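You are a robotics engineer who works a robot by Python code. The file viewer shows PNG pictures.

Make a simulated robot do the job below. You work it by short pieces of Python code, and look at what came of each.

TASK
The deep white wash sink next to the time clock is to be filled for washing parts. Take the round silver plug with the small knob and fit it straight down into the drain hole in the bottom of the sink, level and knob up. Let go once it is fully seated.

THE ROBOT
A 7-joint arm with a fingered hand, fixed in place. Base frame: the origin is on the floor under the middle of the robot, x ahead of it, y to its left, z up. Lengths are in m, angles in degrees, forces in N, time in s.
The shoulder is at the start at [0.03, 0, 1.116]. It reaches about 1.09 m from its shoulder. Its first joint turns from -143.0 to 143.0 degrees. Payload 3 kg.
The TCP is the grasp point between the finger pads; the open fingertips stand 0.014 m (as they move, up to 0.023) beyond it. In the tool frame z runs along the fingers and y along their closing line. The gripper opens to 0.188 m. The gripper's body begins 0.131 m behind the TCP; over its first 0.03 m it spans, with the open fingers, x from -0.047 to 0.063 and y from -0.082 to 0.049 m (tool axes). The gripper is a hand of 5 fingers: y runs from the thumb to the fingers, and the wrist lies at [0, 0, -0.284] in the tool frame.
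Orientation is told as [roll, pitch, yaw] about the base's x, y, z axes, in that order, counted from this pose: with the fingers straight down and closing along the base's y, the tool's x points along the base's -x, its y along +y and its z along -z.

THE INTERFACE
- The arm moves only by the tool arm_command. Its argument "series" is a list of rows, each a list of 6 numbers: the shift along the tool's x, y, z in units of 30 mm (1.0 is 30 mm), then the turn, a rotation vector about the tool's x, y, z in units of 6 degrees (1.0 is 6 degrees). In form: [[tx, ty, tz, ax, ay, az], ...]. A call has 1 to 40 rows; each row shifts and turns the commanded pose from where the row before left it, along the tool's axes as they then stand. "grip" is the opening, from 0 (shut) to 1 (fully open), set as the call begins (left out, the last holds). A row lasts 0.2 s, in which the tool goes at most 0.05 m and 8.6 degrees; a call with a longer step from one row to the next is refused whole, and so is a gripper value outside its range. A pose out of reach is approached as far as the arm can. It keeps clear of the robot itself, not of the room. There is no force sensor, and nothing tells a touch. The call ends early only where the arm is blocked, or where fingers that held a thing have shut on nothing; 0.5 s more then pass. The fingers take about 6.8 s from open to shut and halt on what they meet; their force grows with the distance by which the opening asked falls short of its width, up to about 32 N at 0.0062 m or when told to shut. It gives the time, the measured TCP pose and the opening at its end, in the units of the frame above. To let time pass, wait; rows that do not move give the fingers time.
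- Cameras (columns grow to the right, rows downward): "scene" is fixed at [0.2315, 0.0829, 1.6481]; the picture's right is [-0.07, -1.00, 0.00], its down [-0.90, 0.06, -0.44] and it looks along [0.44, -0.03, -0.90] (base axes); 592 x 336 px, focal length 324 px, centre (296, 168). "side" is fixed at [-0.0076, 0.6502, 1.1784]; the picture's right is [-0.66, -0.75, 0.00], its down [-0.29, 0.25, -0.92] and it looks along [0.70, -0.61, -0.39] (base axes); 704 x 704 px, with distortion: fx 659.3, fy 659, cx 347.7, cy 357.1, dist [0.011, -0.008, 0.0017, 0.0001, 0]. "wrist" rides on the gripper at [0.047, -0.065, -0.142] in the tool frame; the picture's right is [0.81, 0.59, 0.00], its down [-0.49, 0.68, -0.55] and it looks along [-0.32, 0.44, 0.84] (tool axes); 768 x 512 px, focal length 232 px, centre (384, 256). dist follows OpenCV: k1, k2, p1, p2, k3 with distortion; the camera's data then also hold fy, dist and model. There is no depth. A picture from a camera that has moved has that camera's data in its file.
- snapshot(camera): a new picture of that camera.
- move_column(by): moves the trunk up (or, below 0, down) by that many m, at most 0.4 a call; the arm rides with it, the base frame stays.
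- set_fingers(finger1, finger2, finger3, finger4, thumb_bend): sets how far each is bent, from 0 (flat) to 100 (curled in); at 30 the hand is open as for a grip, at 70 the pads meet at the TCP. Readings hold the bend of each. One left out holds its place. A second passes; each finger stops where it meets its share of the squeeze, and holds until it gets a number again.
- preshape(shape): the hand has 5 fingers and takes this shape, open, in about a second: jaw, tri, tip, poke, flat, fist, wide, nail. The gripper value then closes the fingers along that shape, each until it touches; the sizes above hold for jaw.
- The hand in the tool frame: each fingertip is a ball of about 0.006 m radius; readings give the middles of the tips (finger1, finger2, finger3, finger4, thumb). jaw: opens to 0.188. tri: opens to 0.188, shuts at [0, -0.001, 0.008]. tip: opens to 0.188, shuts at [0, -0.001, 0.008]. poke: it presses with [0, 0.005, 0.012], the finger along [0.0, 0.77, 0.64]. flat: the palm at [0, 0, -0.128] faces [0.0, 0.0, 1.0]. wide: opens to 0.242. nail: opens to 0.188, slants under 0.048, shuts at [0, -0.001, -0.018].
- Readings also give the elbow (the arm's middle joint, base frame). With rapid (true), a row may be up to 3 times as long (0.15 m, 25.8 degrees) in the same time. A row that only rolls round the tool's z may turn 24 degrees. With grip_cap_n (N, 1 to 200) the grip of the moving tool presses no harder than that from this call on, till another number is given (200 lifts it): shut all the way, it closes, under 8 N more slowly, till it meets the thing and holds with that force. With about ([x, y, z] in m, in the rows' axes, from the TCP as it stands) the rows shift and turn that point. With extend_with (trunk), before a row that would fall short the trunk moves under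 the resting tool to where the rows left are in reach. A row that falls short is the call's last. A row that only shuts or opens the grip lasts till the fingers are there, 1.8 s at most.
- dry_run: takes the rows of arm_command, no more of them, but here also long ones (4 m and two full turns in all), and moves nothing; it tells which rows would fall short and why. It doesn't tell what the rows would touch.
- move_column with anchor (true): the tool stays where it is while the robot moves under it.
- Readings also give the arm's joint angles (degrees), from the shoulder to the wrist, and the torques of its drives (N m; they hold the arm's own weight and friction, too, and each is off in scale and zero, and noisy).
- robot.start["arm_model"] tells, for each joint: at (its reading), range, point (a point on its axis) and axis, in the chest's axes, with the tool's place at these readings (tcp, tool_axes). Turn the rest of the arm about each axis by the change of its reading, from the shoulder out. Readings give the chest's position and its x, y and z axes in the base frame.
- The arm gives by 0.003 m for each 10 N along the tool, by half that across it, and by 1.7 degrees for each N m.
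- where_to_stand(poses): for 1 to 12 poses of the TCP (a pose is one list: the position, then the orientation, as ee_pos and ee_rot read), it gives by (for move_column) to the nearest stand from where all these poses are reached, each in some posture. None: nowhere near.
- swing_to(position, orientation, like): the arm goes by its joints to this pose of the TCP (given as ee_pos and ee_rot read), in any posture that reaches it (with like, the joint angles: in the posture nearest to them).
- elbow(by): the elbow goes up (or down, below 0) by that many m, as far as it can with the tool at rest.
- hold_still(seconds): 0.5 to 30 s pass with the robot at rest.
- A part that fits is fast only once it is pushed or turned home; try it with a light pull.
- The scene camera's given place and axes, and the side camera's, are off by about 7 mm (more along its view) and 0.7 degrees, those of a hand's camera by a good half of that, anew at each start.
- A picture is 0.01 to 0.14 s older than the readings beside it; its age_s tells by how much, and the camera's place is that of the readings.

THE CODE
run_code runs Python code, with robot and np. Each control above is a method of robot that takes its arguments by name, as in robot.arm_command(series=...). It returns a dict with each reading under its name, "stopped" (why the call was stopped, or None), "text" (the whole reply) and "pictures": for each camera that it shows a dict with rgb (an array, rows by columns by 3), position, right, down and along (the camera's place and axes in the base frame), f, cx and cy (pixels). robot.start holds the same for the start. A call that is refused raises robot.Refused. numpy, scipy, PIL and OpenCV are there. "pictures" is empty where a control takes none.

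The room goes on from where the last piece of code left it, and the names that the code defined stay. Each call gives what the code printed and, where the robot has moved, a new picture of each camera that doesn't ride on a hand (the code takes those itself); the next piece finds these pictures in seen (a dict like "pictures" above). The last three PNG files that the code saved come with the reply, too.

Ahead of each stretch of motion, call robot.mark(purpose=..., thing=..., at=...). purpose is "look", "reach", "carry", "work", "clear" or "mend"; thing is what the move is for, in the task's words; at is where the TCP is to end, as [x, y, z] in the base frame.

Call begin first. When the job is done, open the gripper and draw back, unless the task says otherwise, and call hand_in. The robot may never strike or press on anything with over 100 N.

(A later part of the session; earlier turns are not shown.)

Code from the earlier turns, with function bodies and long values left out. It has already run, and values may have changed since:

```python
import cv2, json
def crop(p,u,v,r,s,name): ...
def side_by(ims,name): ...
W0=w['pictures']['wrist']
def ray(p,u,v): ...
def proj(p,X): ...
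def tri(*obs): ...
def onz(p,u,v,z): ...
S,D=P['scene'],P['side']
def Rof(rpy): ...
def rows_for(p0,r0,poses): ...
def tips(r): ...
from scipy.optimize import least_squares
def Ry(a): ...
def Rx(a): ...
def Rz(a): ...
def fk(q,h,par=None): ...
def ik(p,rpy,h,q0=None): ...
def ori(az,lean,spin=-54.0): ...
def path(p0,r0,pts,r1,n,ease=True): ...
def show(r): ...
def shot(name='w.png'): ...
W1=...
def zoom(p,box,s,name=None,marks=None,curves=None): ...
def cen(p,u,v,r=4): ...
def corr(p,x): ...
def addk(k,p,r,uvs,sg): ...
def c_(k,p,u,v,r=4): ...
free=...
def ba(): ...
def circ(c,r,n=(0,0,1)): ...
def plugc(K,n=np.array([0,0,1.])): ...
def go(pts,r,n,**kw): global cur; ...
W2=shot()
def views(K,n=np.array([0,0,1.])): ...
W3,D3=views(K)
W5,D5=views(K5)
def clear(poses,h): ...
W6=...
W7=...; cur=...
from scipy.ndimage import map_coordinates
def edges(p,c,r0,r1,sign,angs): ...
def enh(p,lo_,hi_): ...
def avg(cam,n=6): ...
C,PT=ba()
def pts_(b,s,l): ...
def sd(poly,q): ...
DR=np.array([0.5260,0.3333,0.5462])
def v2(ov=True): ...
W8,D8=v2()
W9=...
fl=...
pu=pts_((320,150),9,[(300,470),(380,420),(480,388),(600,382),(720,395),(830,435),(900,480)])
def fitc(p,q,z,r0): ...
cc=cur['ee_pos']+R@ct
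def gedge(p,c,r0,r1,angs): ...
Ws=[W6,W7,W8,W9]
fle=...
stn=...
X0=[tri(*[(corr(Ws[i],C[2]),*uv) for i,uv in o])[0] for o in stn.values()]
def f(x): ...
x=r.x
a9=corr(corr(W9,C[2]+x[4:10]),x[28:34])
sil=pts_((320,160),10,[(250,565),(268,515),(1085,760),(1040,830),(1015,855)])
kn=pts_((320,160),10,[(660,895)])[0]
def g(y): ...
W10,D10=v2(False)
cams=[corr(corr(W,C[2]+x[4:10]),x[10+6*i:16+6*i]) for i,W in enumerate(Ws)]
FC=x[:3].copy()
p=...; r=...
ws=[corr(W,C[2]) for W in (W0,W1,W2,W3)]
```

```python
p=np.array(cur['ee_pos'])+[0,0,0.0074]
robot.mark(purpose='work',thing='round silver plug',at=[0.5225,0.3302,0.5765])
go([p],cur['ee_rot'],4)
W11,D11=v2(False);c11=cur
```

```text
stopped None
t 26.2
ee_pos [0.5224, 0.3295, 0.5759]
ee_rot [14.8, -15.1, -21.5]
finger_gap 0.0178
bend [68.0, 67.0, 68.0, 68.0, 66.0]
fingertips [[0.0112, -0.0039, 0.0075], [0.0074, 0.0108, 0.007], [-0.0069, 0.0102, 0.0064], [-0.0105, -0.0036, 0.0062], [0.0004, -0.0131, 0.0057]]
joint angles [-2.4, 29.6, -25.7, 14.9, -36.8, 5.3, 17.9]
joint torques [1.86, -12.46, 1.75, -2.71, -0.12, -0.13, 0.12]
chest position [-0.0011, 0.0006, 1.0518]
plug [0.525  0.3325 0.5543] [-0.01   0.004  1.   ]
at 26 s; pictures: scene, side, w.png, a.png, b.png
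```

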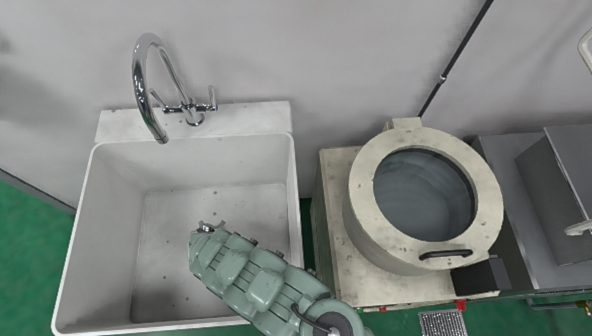

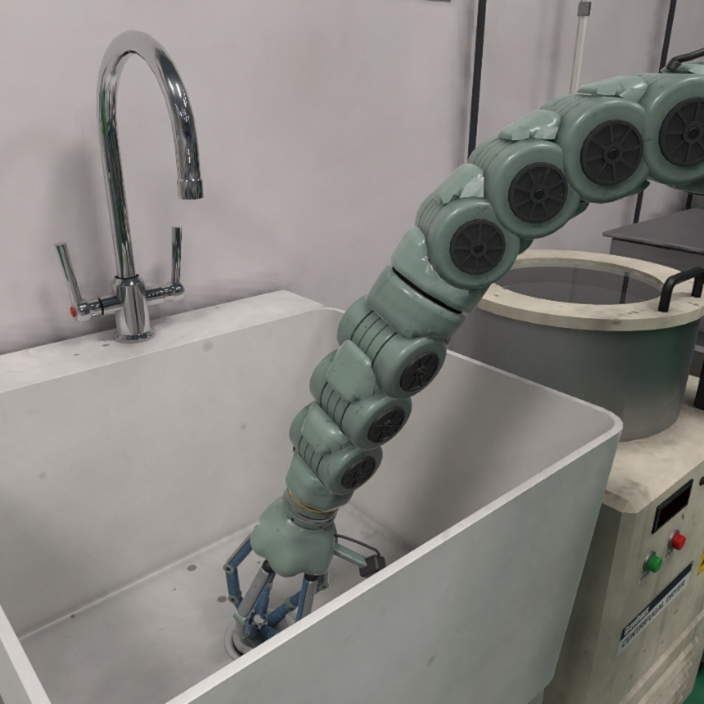

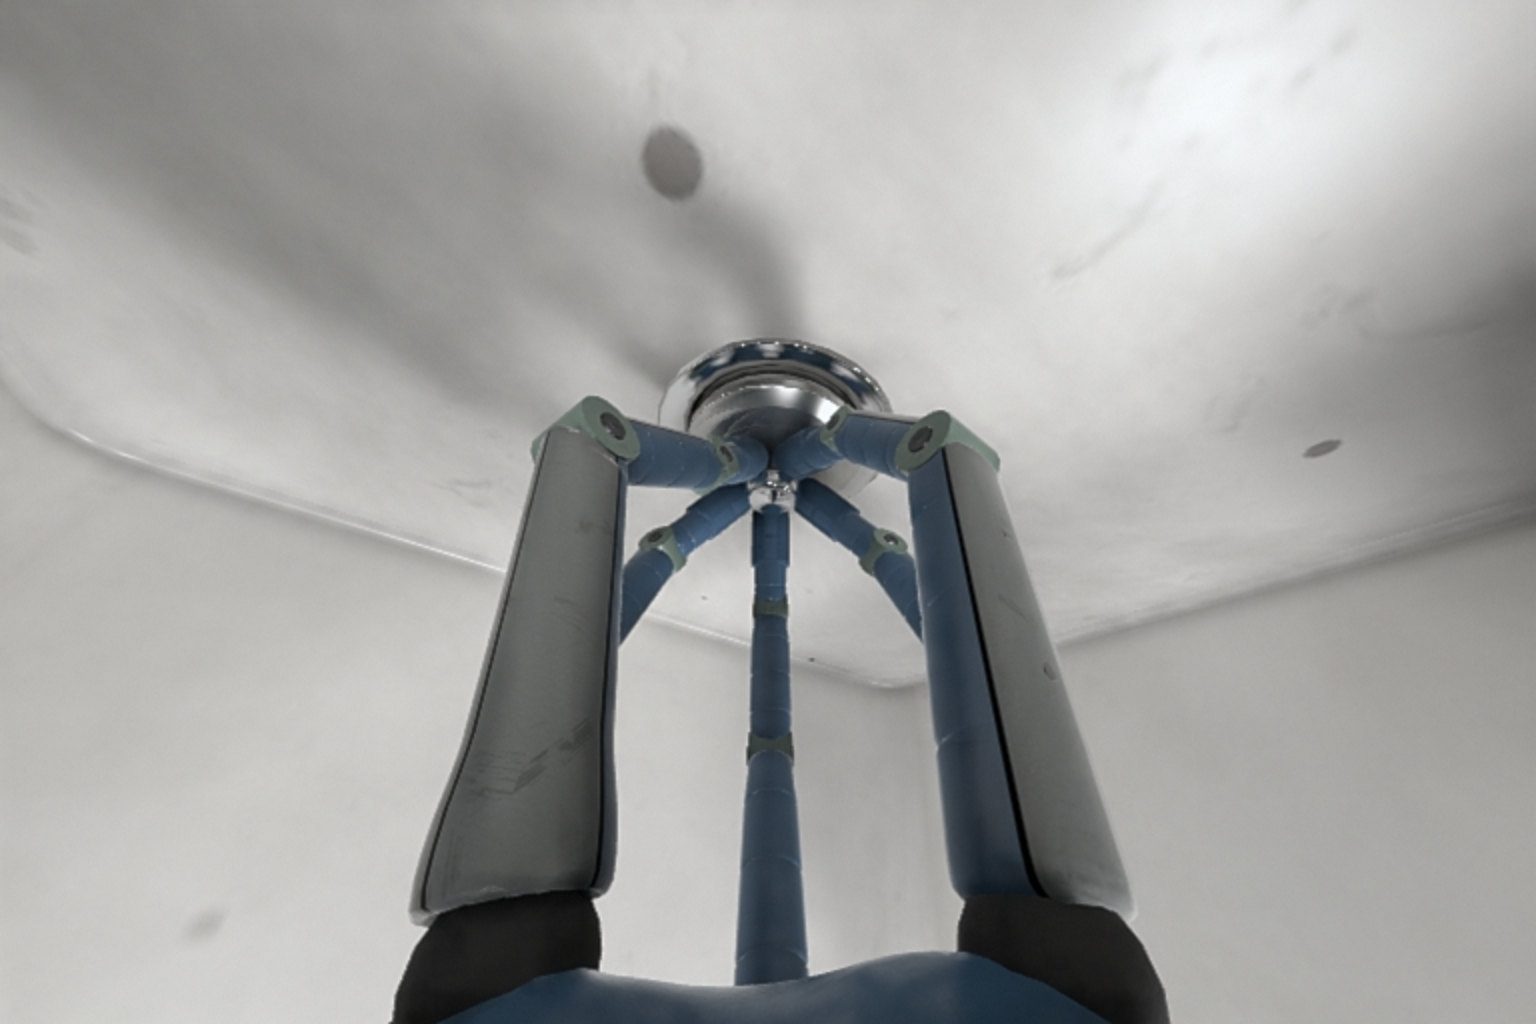

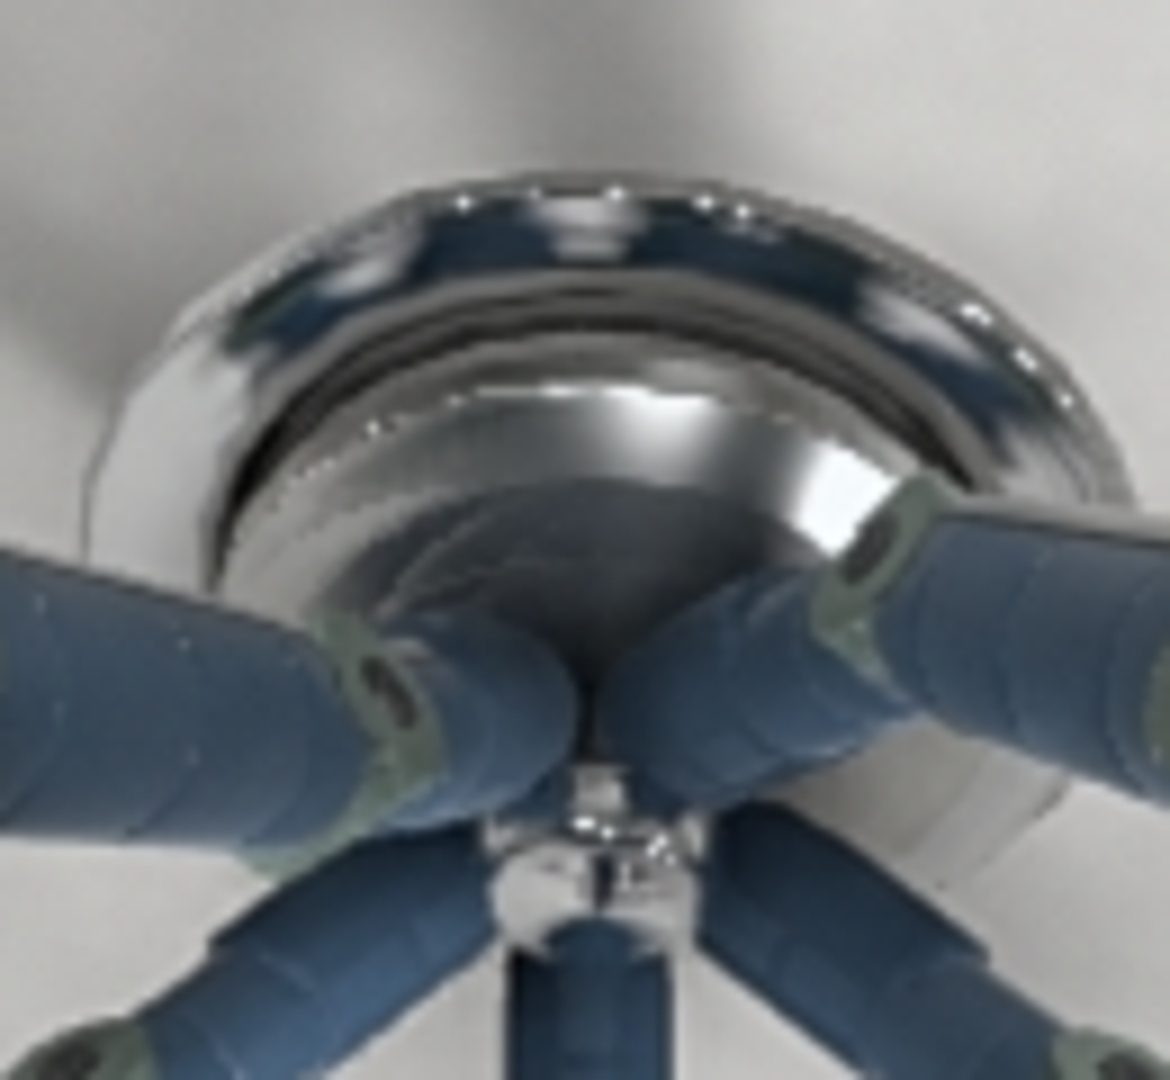

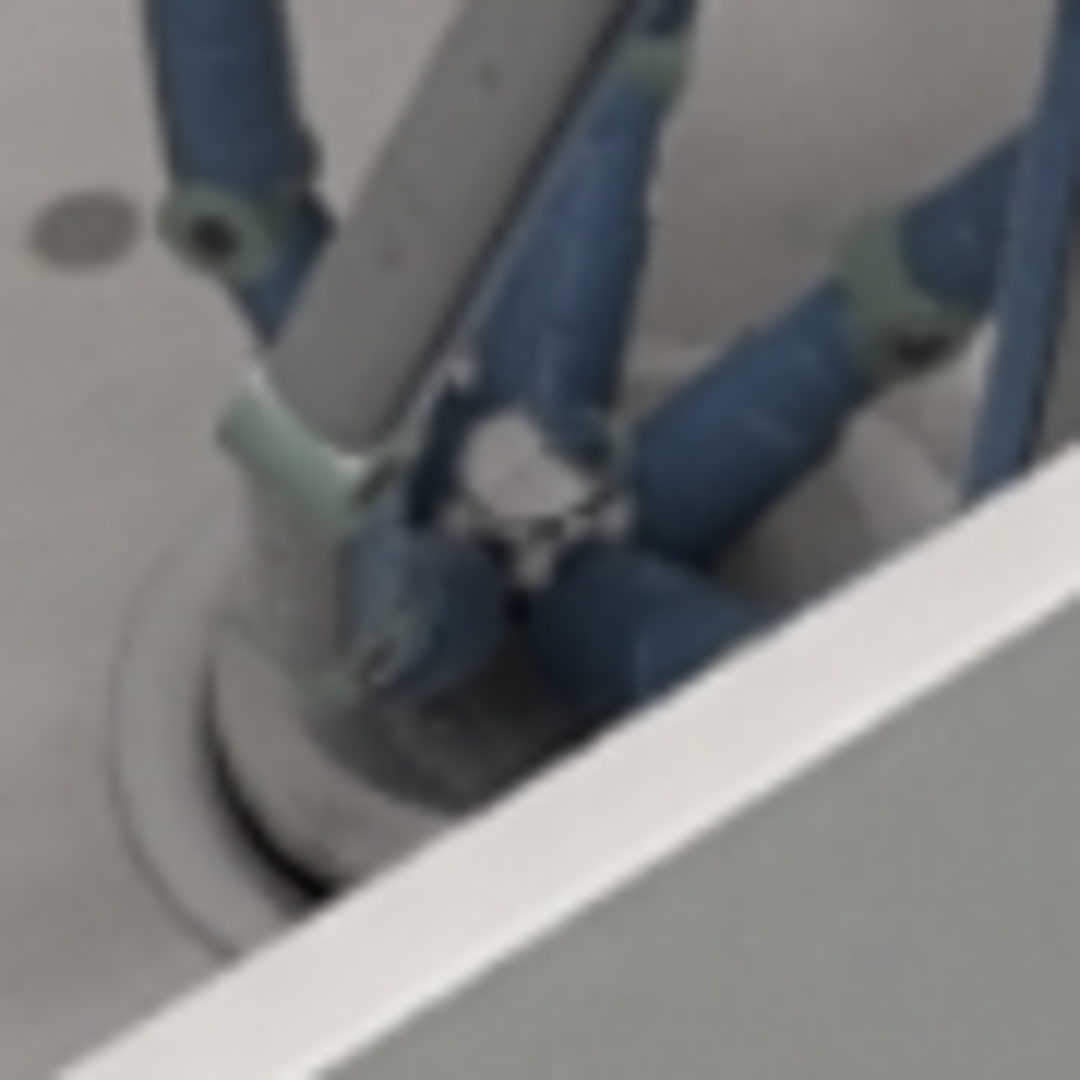

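```python
p0=np.array(cur['ee_pos']);r0=cur['ee_rot']
pe=np.array([p0[0]-0.0002,p0[1]+0.0001,0.5705])
poses=path(p0,r0,[p0+[0,0,0.012]],r0,3)+path(p0+[0,0,0.012],r0,[pe],r0,7)
robot.mark(purpose='work',thing='round silver plug',at=[float(a) for a in pe])
cur=robot.arm_command(series=rows_for(p0,r0,poses));show(cur)
W12,D12=v2(False);c12=cur
```

```text
stopped None
t 28.7
ee_pos [0.5227, 0.3296, 0.5732]
ee_rot [14.8, -15.2, -21.6]
finger_gap 0.0178
bend [68.0, 67.0, 68.0, 68.0, 66.0]
fingertips [[0.0112, -0.0039, 0.0075], [0.0085, 0.0114, 0.0065], [-0.0069, 0.0102, 0.0064], [-0.0121, -0.0038, 0.0074], [0.0004, -0.0131, 0.0057]]
joint angles [-1.7, 29.9, -26.0, 14.7, -38.3, 5.5, 19.0]
joint torques [0.26, -2.75, -0.3, 1.19, 0.3, -1.2, 0.08]
chest position [-0.0014, 0.0004, 1.0519]
plug [0.5254 0.3326 0.5516] [-0.011  0.004  1.   ]
at 29 s; pictures: scene, side, w.png, a.png, b.png
```

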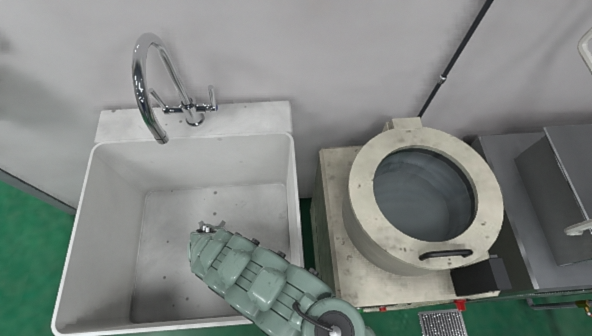

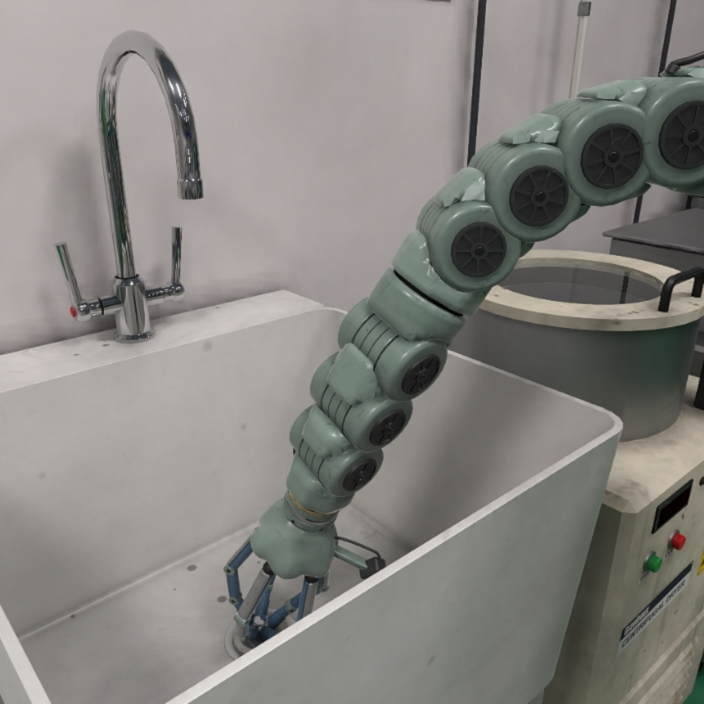

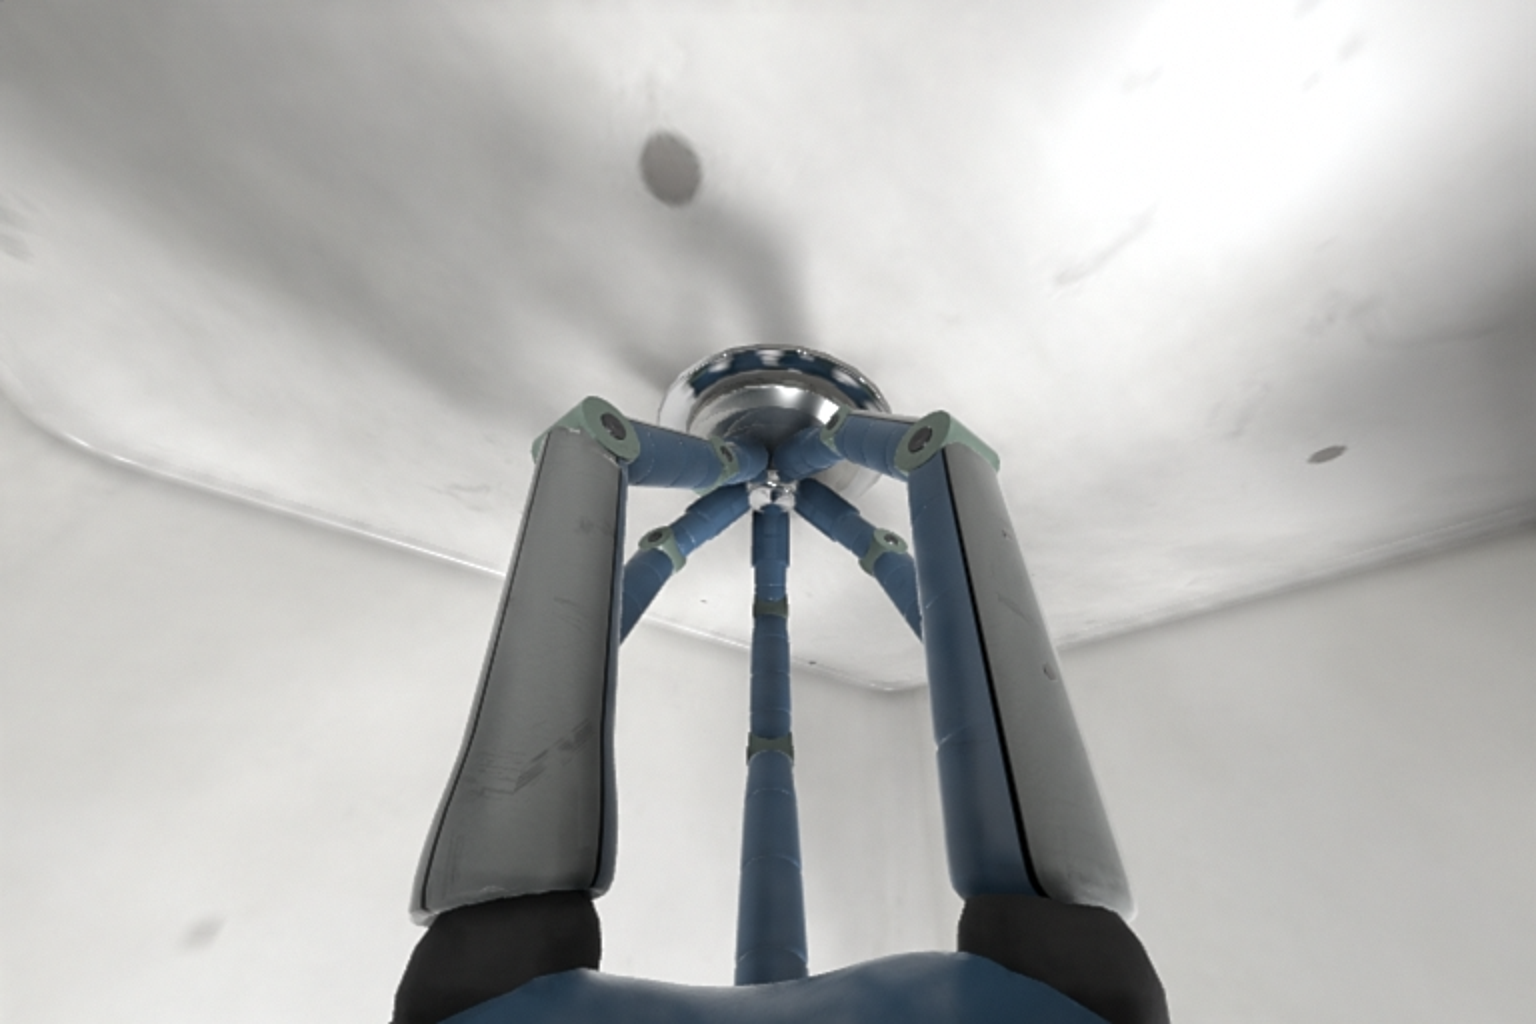

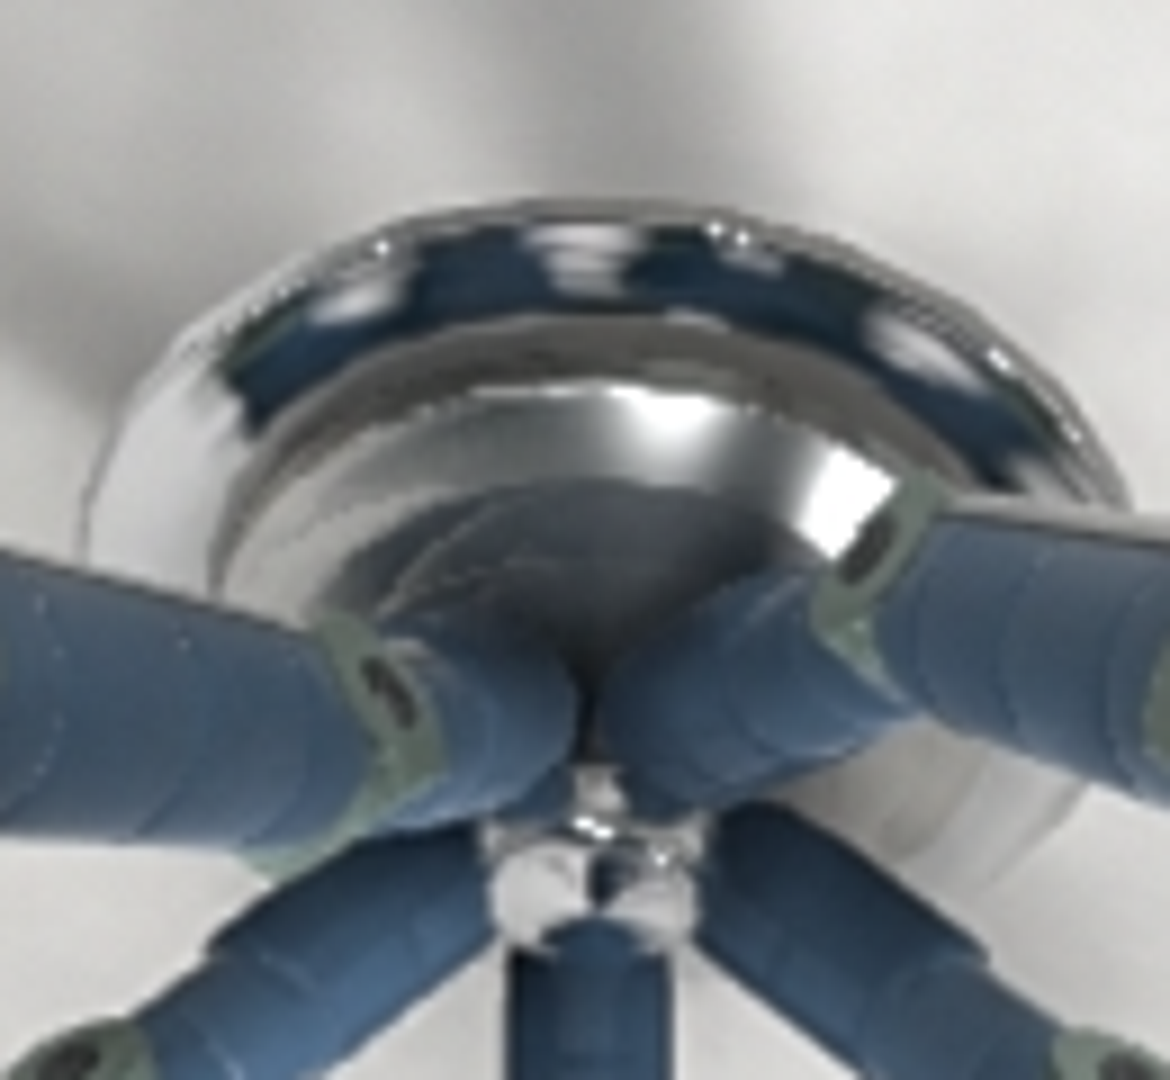

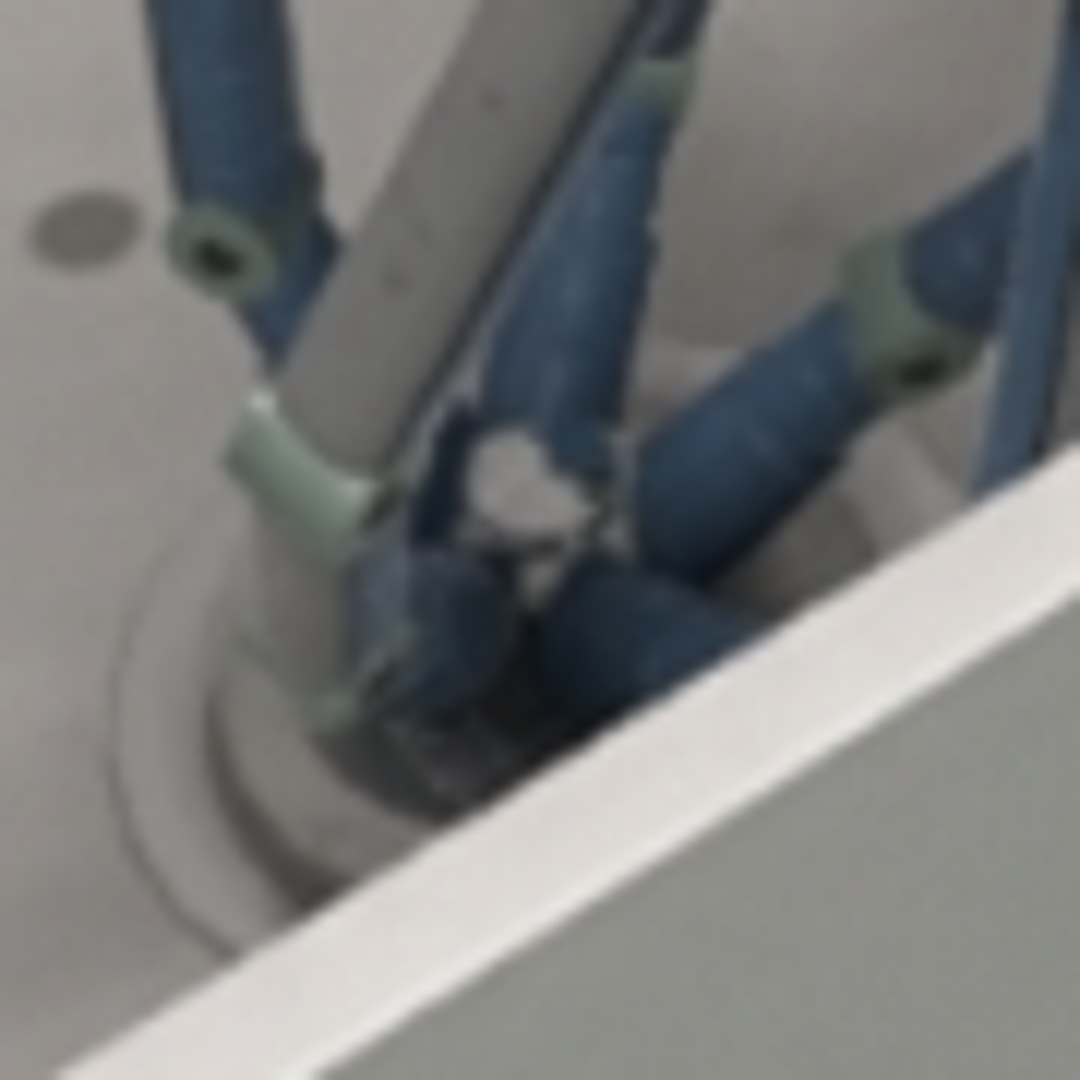

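```python
p=np.array(cur['ee_pos'])+[0,0,-0.002]
robot.mark(purpose='work',thing='round silver plug',at=[float(a) for a in p])
go([p],cur['ee_rot'],3)
W13,D13=v2(False);c13=cur
for W in (W9,W10,W11,W12,W13): print(np.round(cen(W,334,82,24),2),np.round(cen(W,663,226,14),2))
```

```text
stopped None
t 29.9
ee_pos [0.5229, 0.3295, 0.5729]
ee_rot [14.8, -15.2, -21.6]
finger_gap 0.018
bend [68.0, 67.0, 68.0, 68.0, 66.0]
fingertips [[0.011, -0.0044, 0.0051], [0.0085, 0.0114, 0.0065], [-0.0069, 0.0102, 0.0064], [-0.0112, -0.0041, 0.007], [0.0004, -0.0131, 0.0057]]
joint angles [-1.6, 30.0, -26.0, 14.7, -38.5, 5.5, 19.0]
joint torques [1.46, 3.9, 2.19, 7.52, 0.29, 1.17, 0.07]
chest position [-0.0013, -0.0011, 1.0514]
plug [0.5256 0.3325 0.5513] [-0.011  0.004  1.   ]
[334.61  85.9 ] [664.38 225.67]
[334.89  86.83] [664.43 226.86]
[336.11  85.49] [661.69 224.19]
[335.37  88.01] [664.06 227.09]
[335.61  87.91] [664.65 227.27]
at 30 s; pictures: scene, side, w.png, a.png, b.png
```

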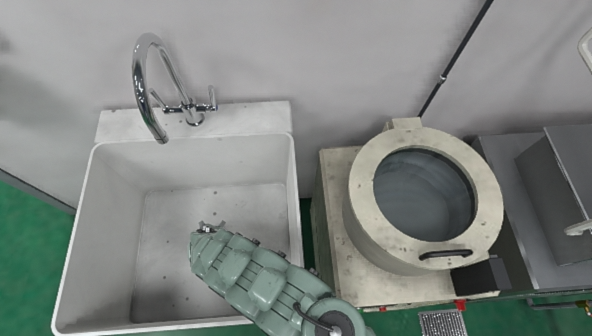

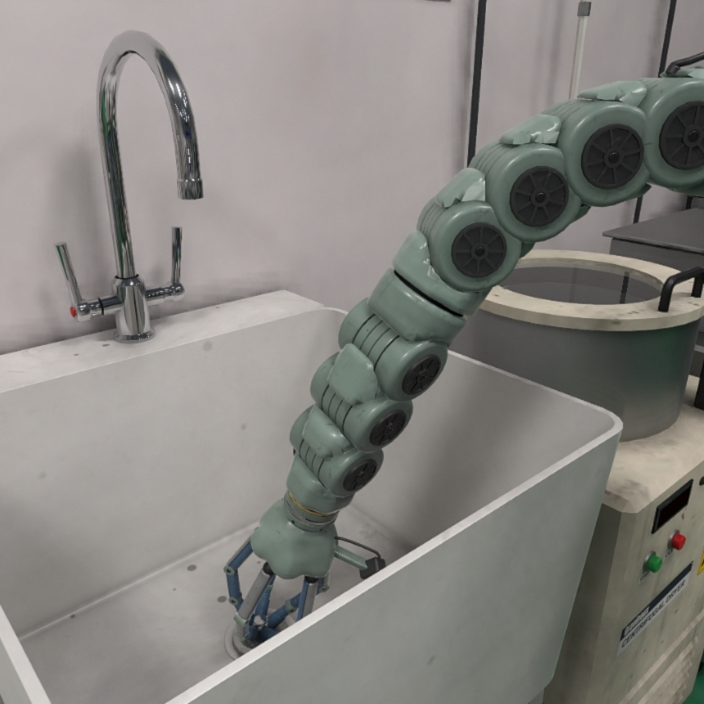

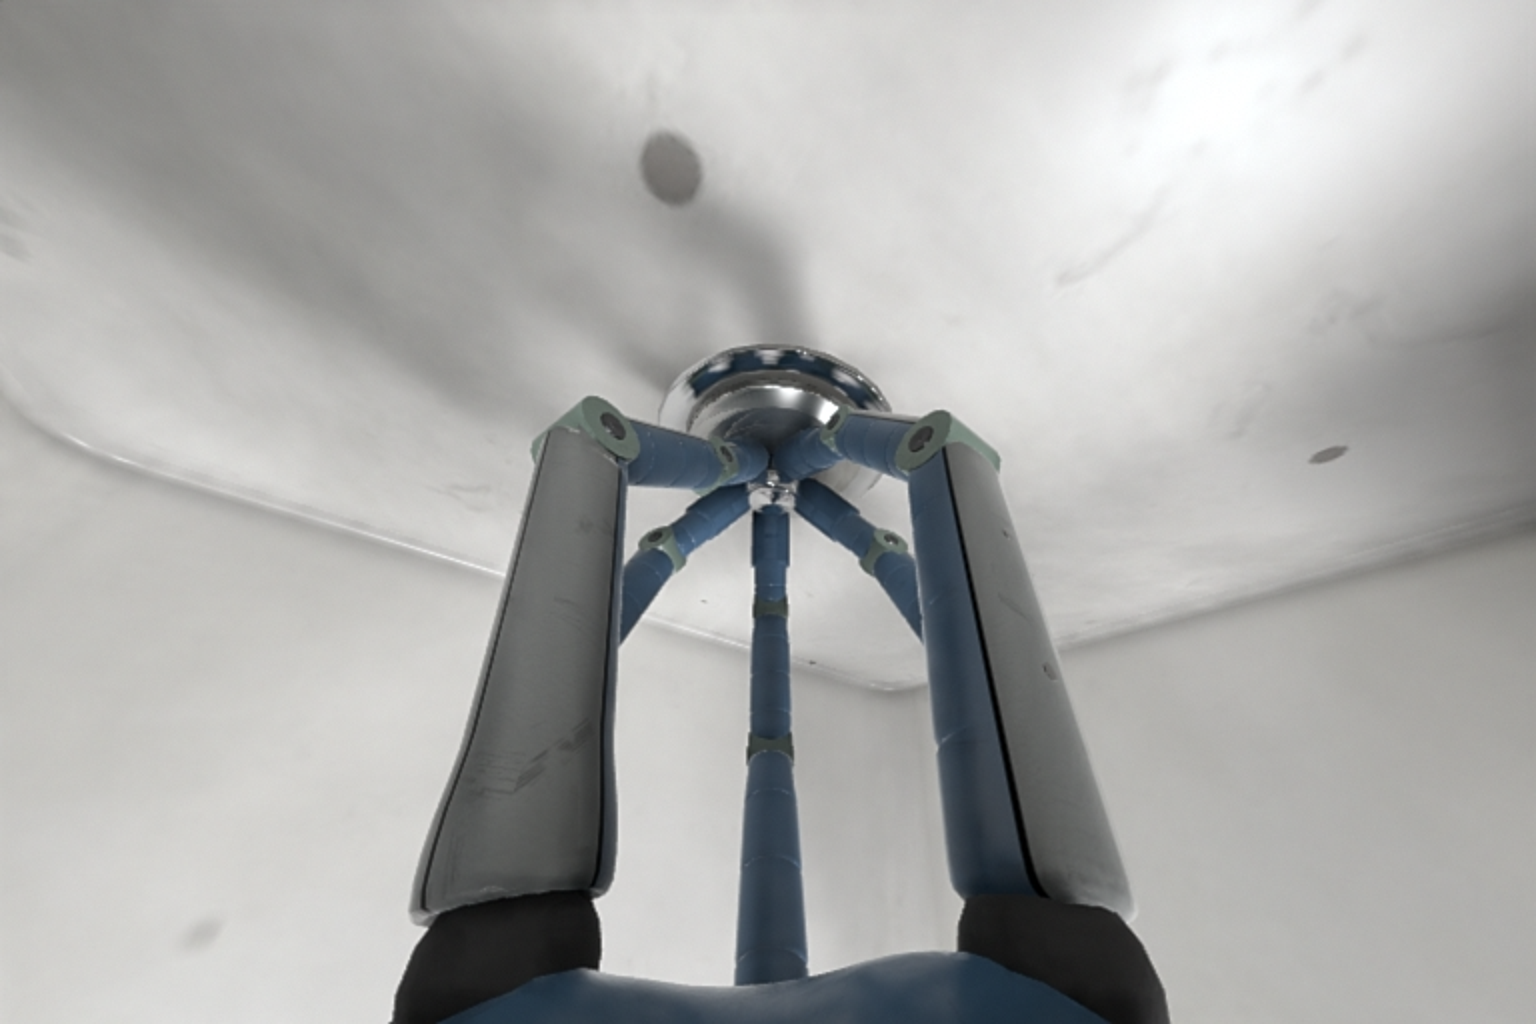

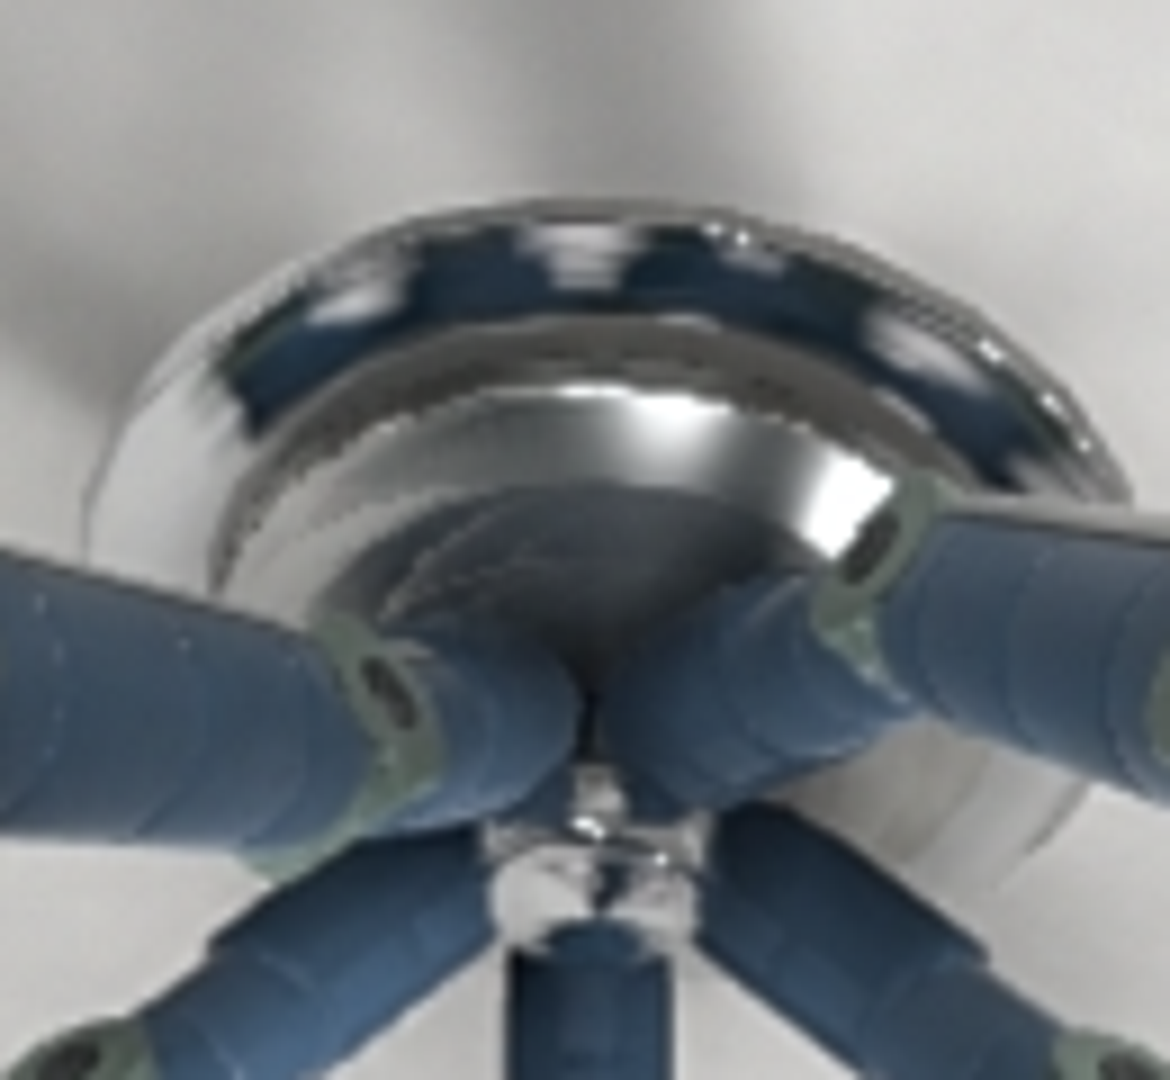

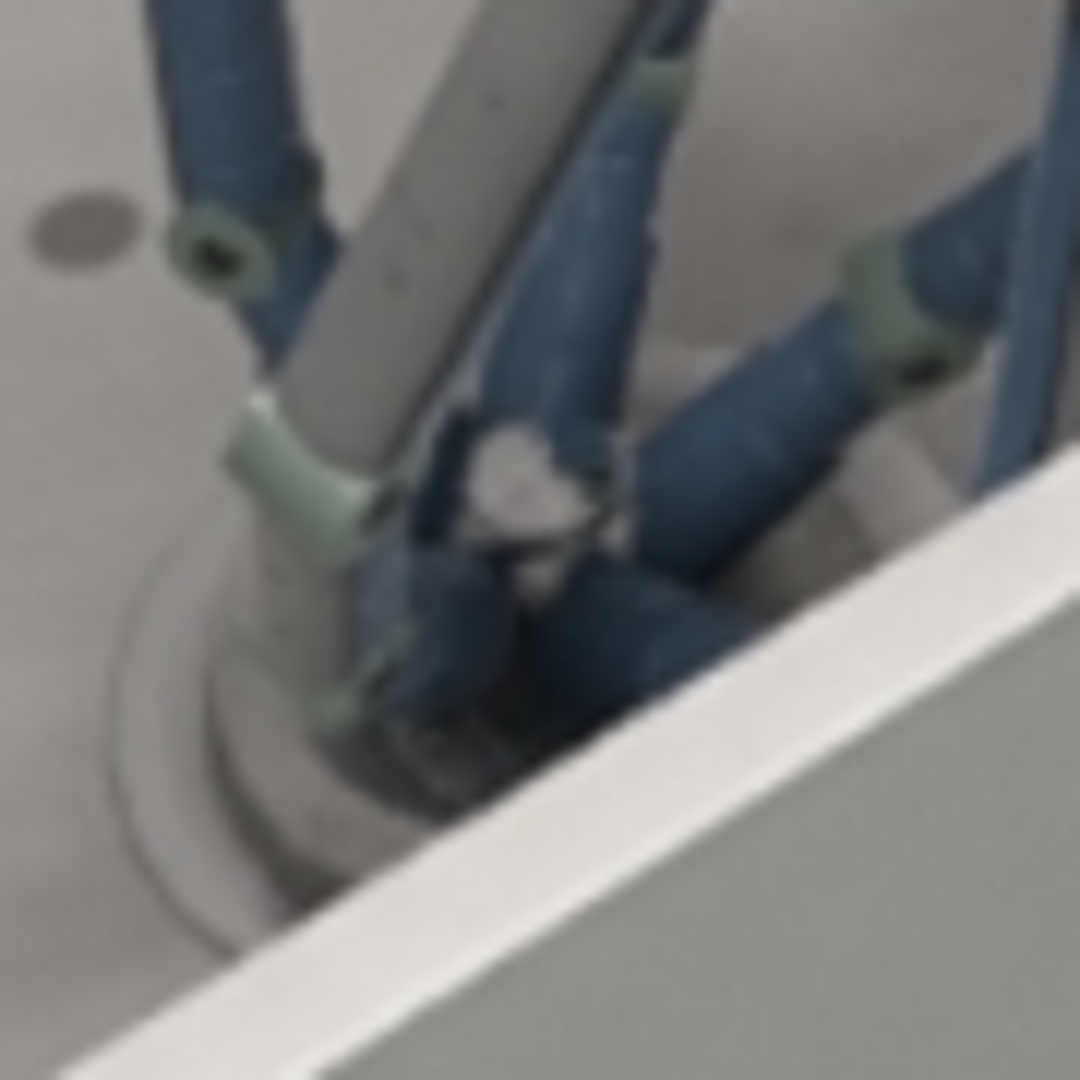

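```python
p0=np.array(cur['ee_pos']);r0=cur['ee_rot']
robot.mark(purpose='clear',thing='round silver plug',at=[0.522,0.3295,0.70])
cur=robot.arm_command(series=rows_for(p0,r0,[(p0+[0,0,0.0025],r0),(p0+[0,0,0.0047],r0)]));show(cur)
p0=np.array(cur['ee_pos']);r0=cur['ee_rot']
zs=[0.0004,0.0014,0.003,0.006,0.012,0.024,0.042,0.064,0.086,0.106,0.12,0.127]
cur=robot.arm_command(series=rows_for(p0,r0,[(p0+[0,0,h],r0) for h in zs]),grip=0.05/0.188);show(cur)
W14=shot();D14=robot.snapshot(camera='side')['pictures']['side'];c14=cur
zoom(W14,(338,88,448,192),10,'a.png');zoom(D14,(215,590,305,670),12,'b.png')
```

```text
stopped None
t 30.8
ee_pos [0.5232, 0.329, 0.5738]
ee_rot [14.9, -15.0, -21.5]
finger_gap 0.0179
bend [68.0, 67.0, 68.0, 68.0, 66.0]
fingertips [[0.0108, -0.0045, 0.0073], [0.0085, 0.0114, 0.0065], [-0.0069, 0.0102, 0.0064], [-0.0112, -0.0041, 0.007], [0.0004, -0.0131, 0.0057]]
joint angles [-1.9, 29.8, -25.7, 14.8, -37.8, 5.3, 18.3]
joint torques [3.0, -9.8, 3.23, 0.24, -0.22, 1.6, 0.13]
chest position [-0.0009, -0.0008, 1.0513]
stopped None
t 35.0
ee_pos [0.521, 0.329, 0.6994]
ee_rot [14.7, -15.0, -21.6]
finger_gap 0.0503
bend [59.0, 59.0, 59.0, 59.0, 59.0]
fingertips [[0.0295, -0.0099, 0.0079], [0.0189, 0.0254, 0.0078], [-0.0188, 0.0252, 0.0068], [-0.0297, -0.0097, 0.0066], [-0.0005, -0.0319, 0.0074]]
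joint angles [-31.6, 21.2, -5.0, 22.1, -12.3, 2.6, -17.0]
joint torques [1.36, -14.78, 2.39, -1.91, 0.02, -0.15, 0.07]
chest position [-0.0001, -0.0008, 1.0503]
at 35 s; pictures: scene, side, w.png, a.png, b.png
```

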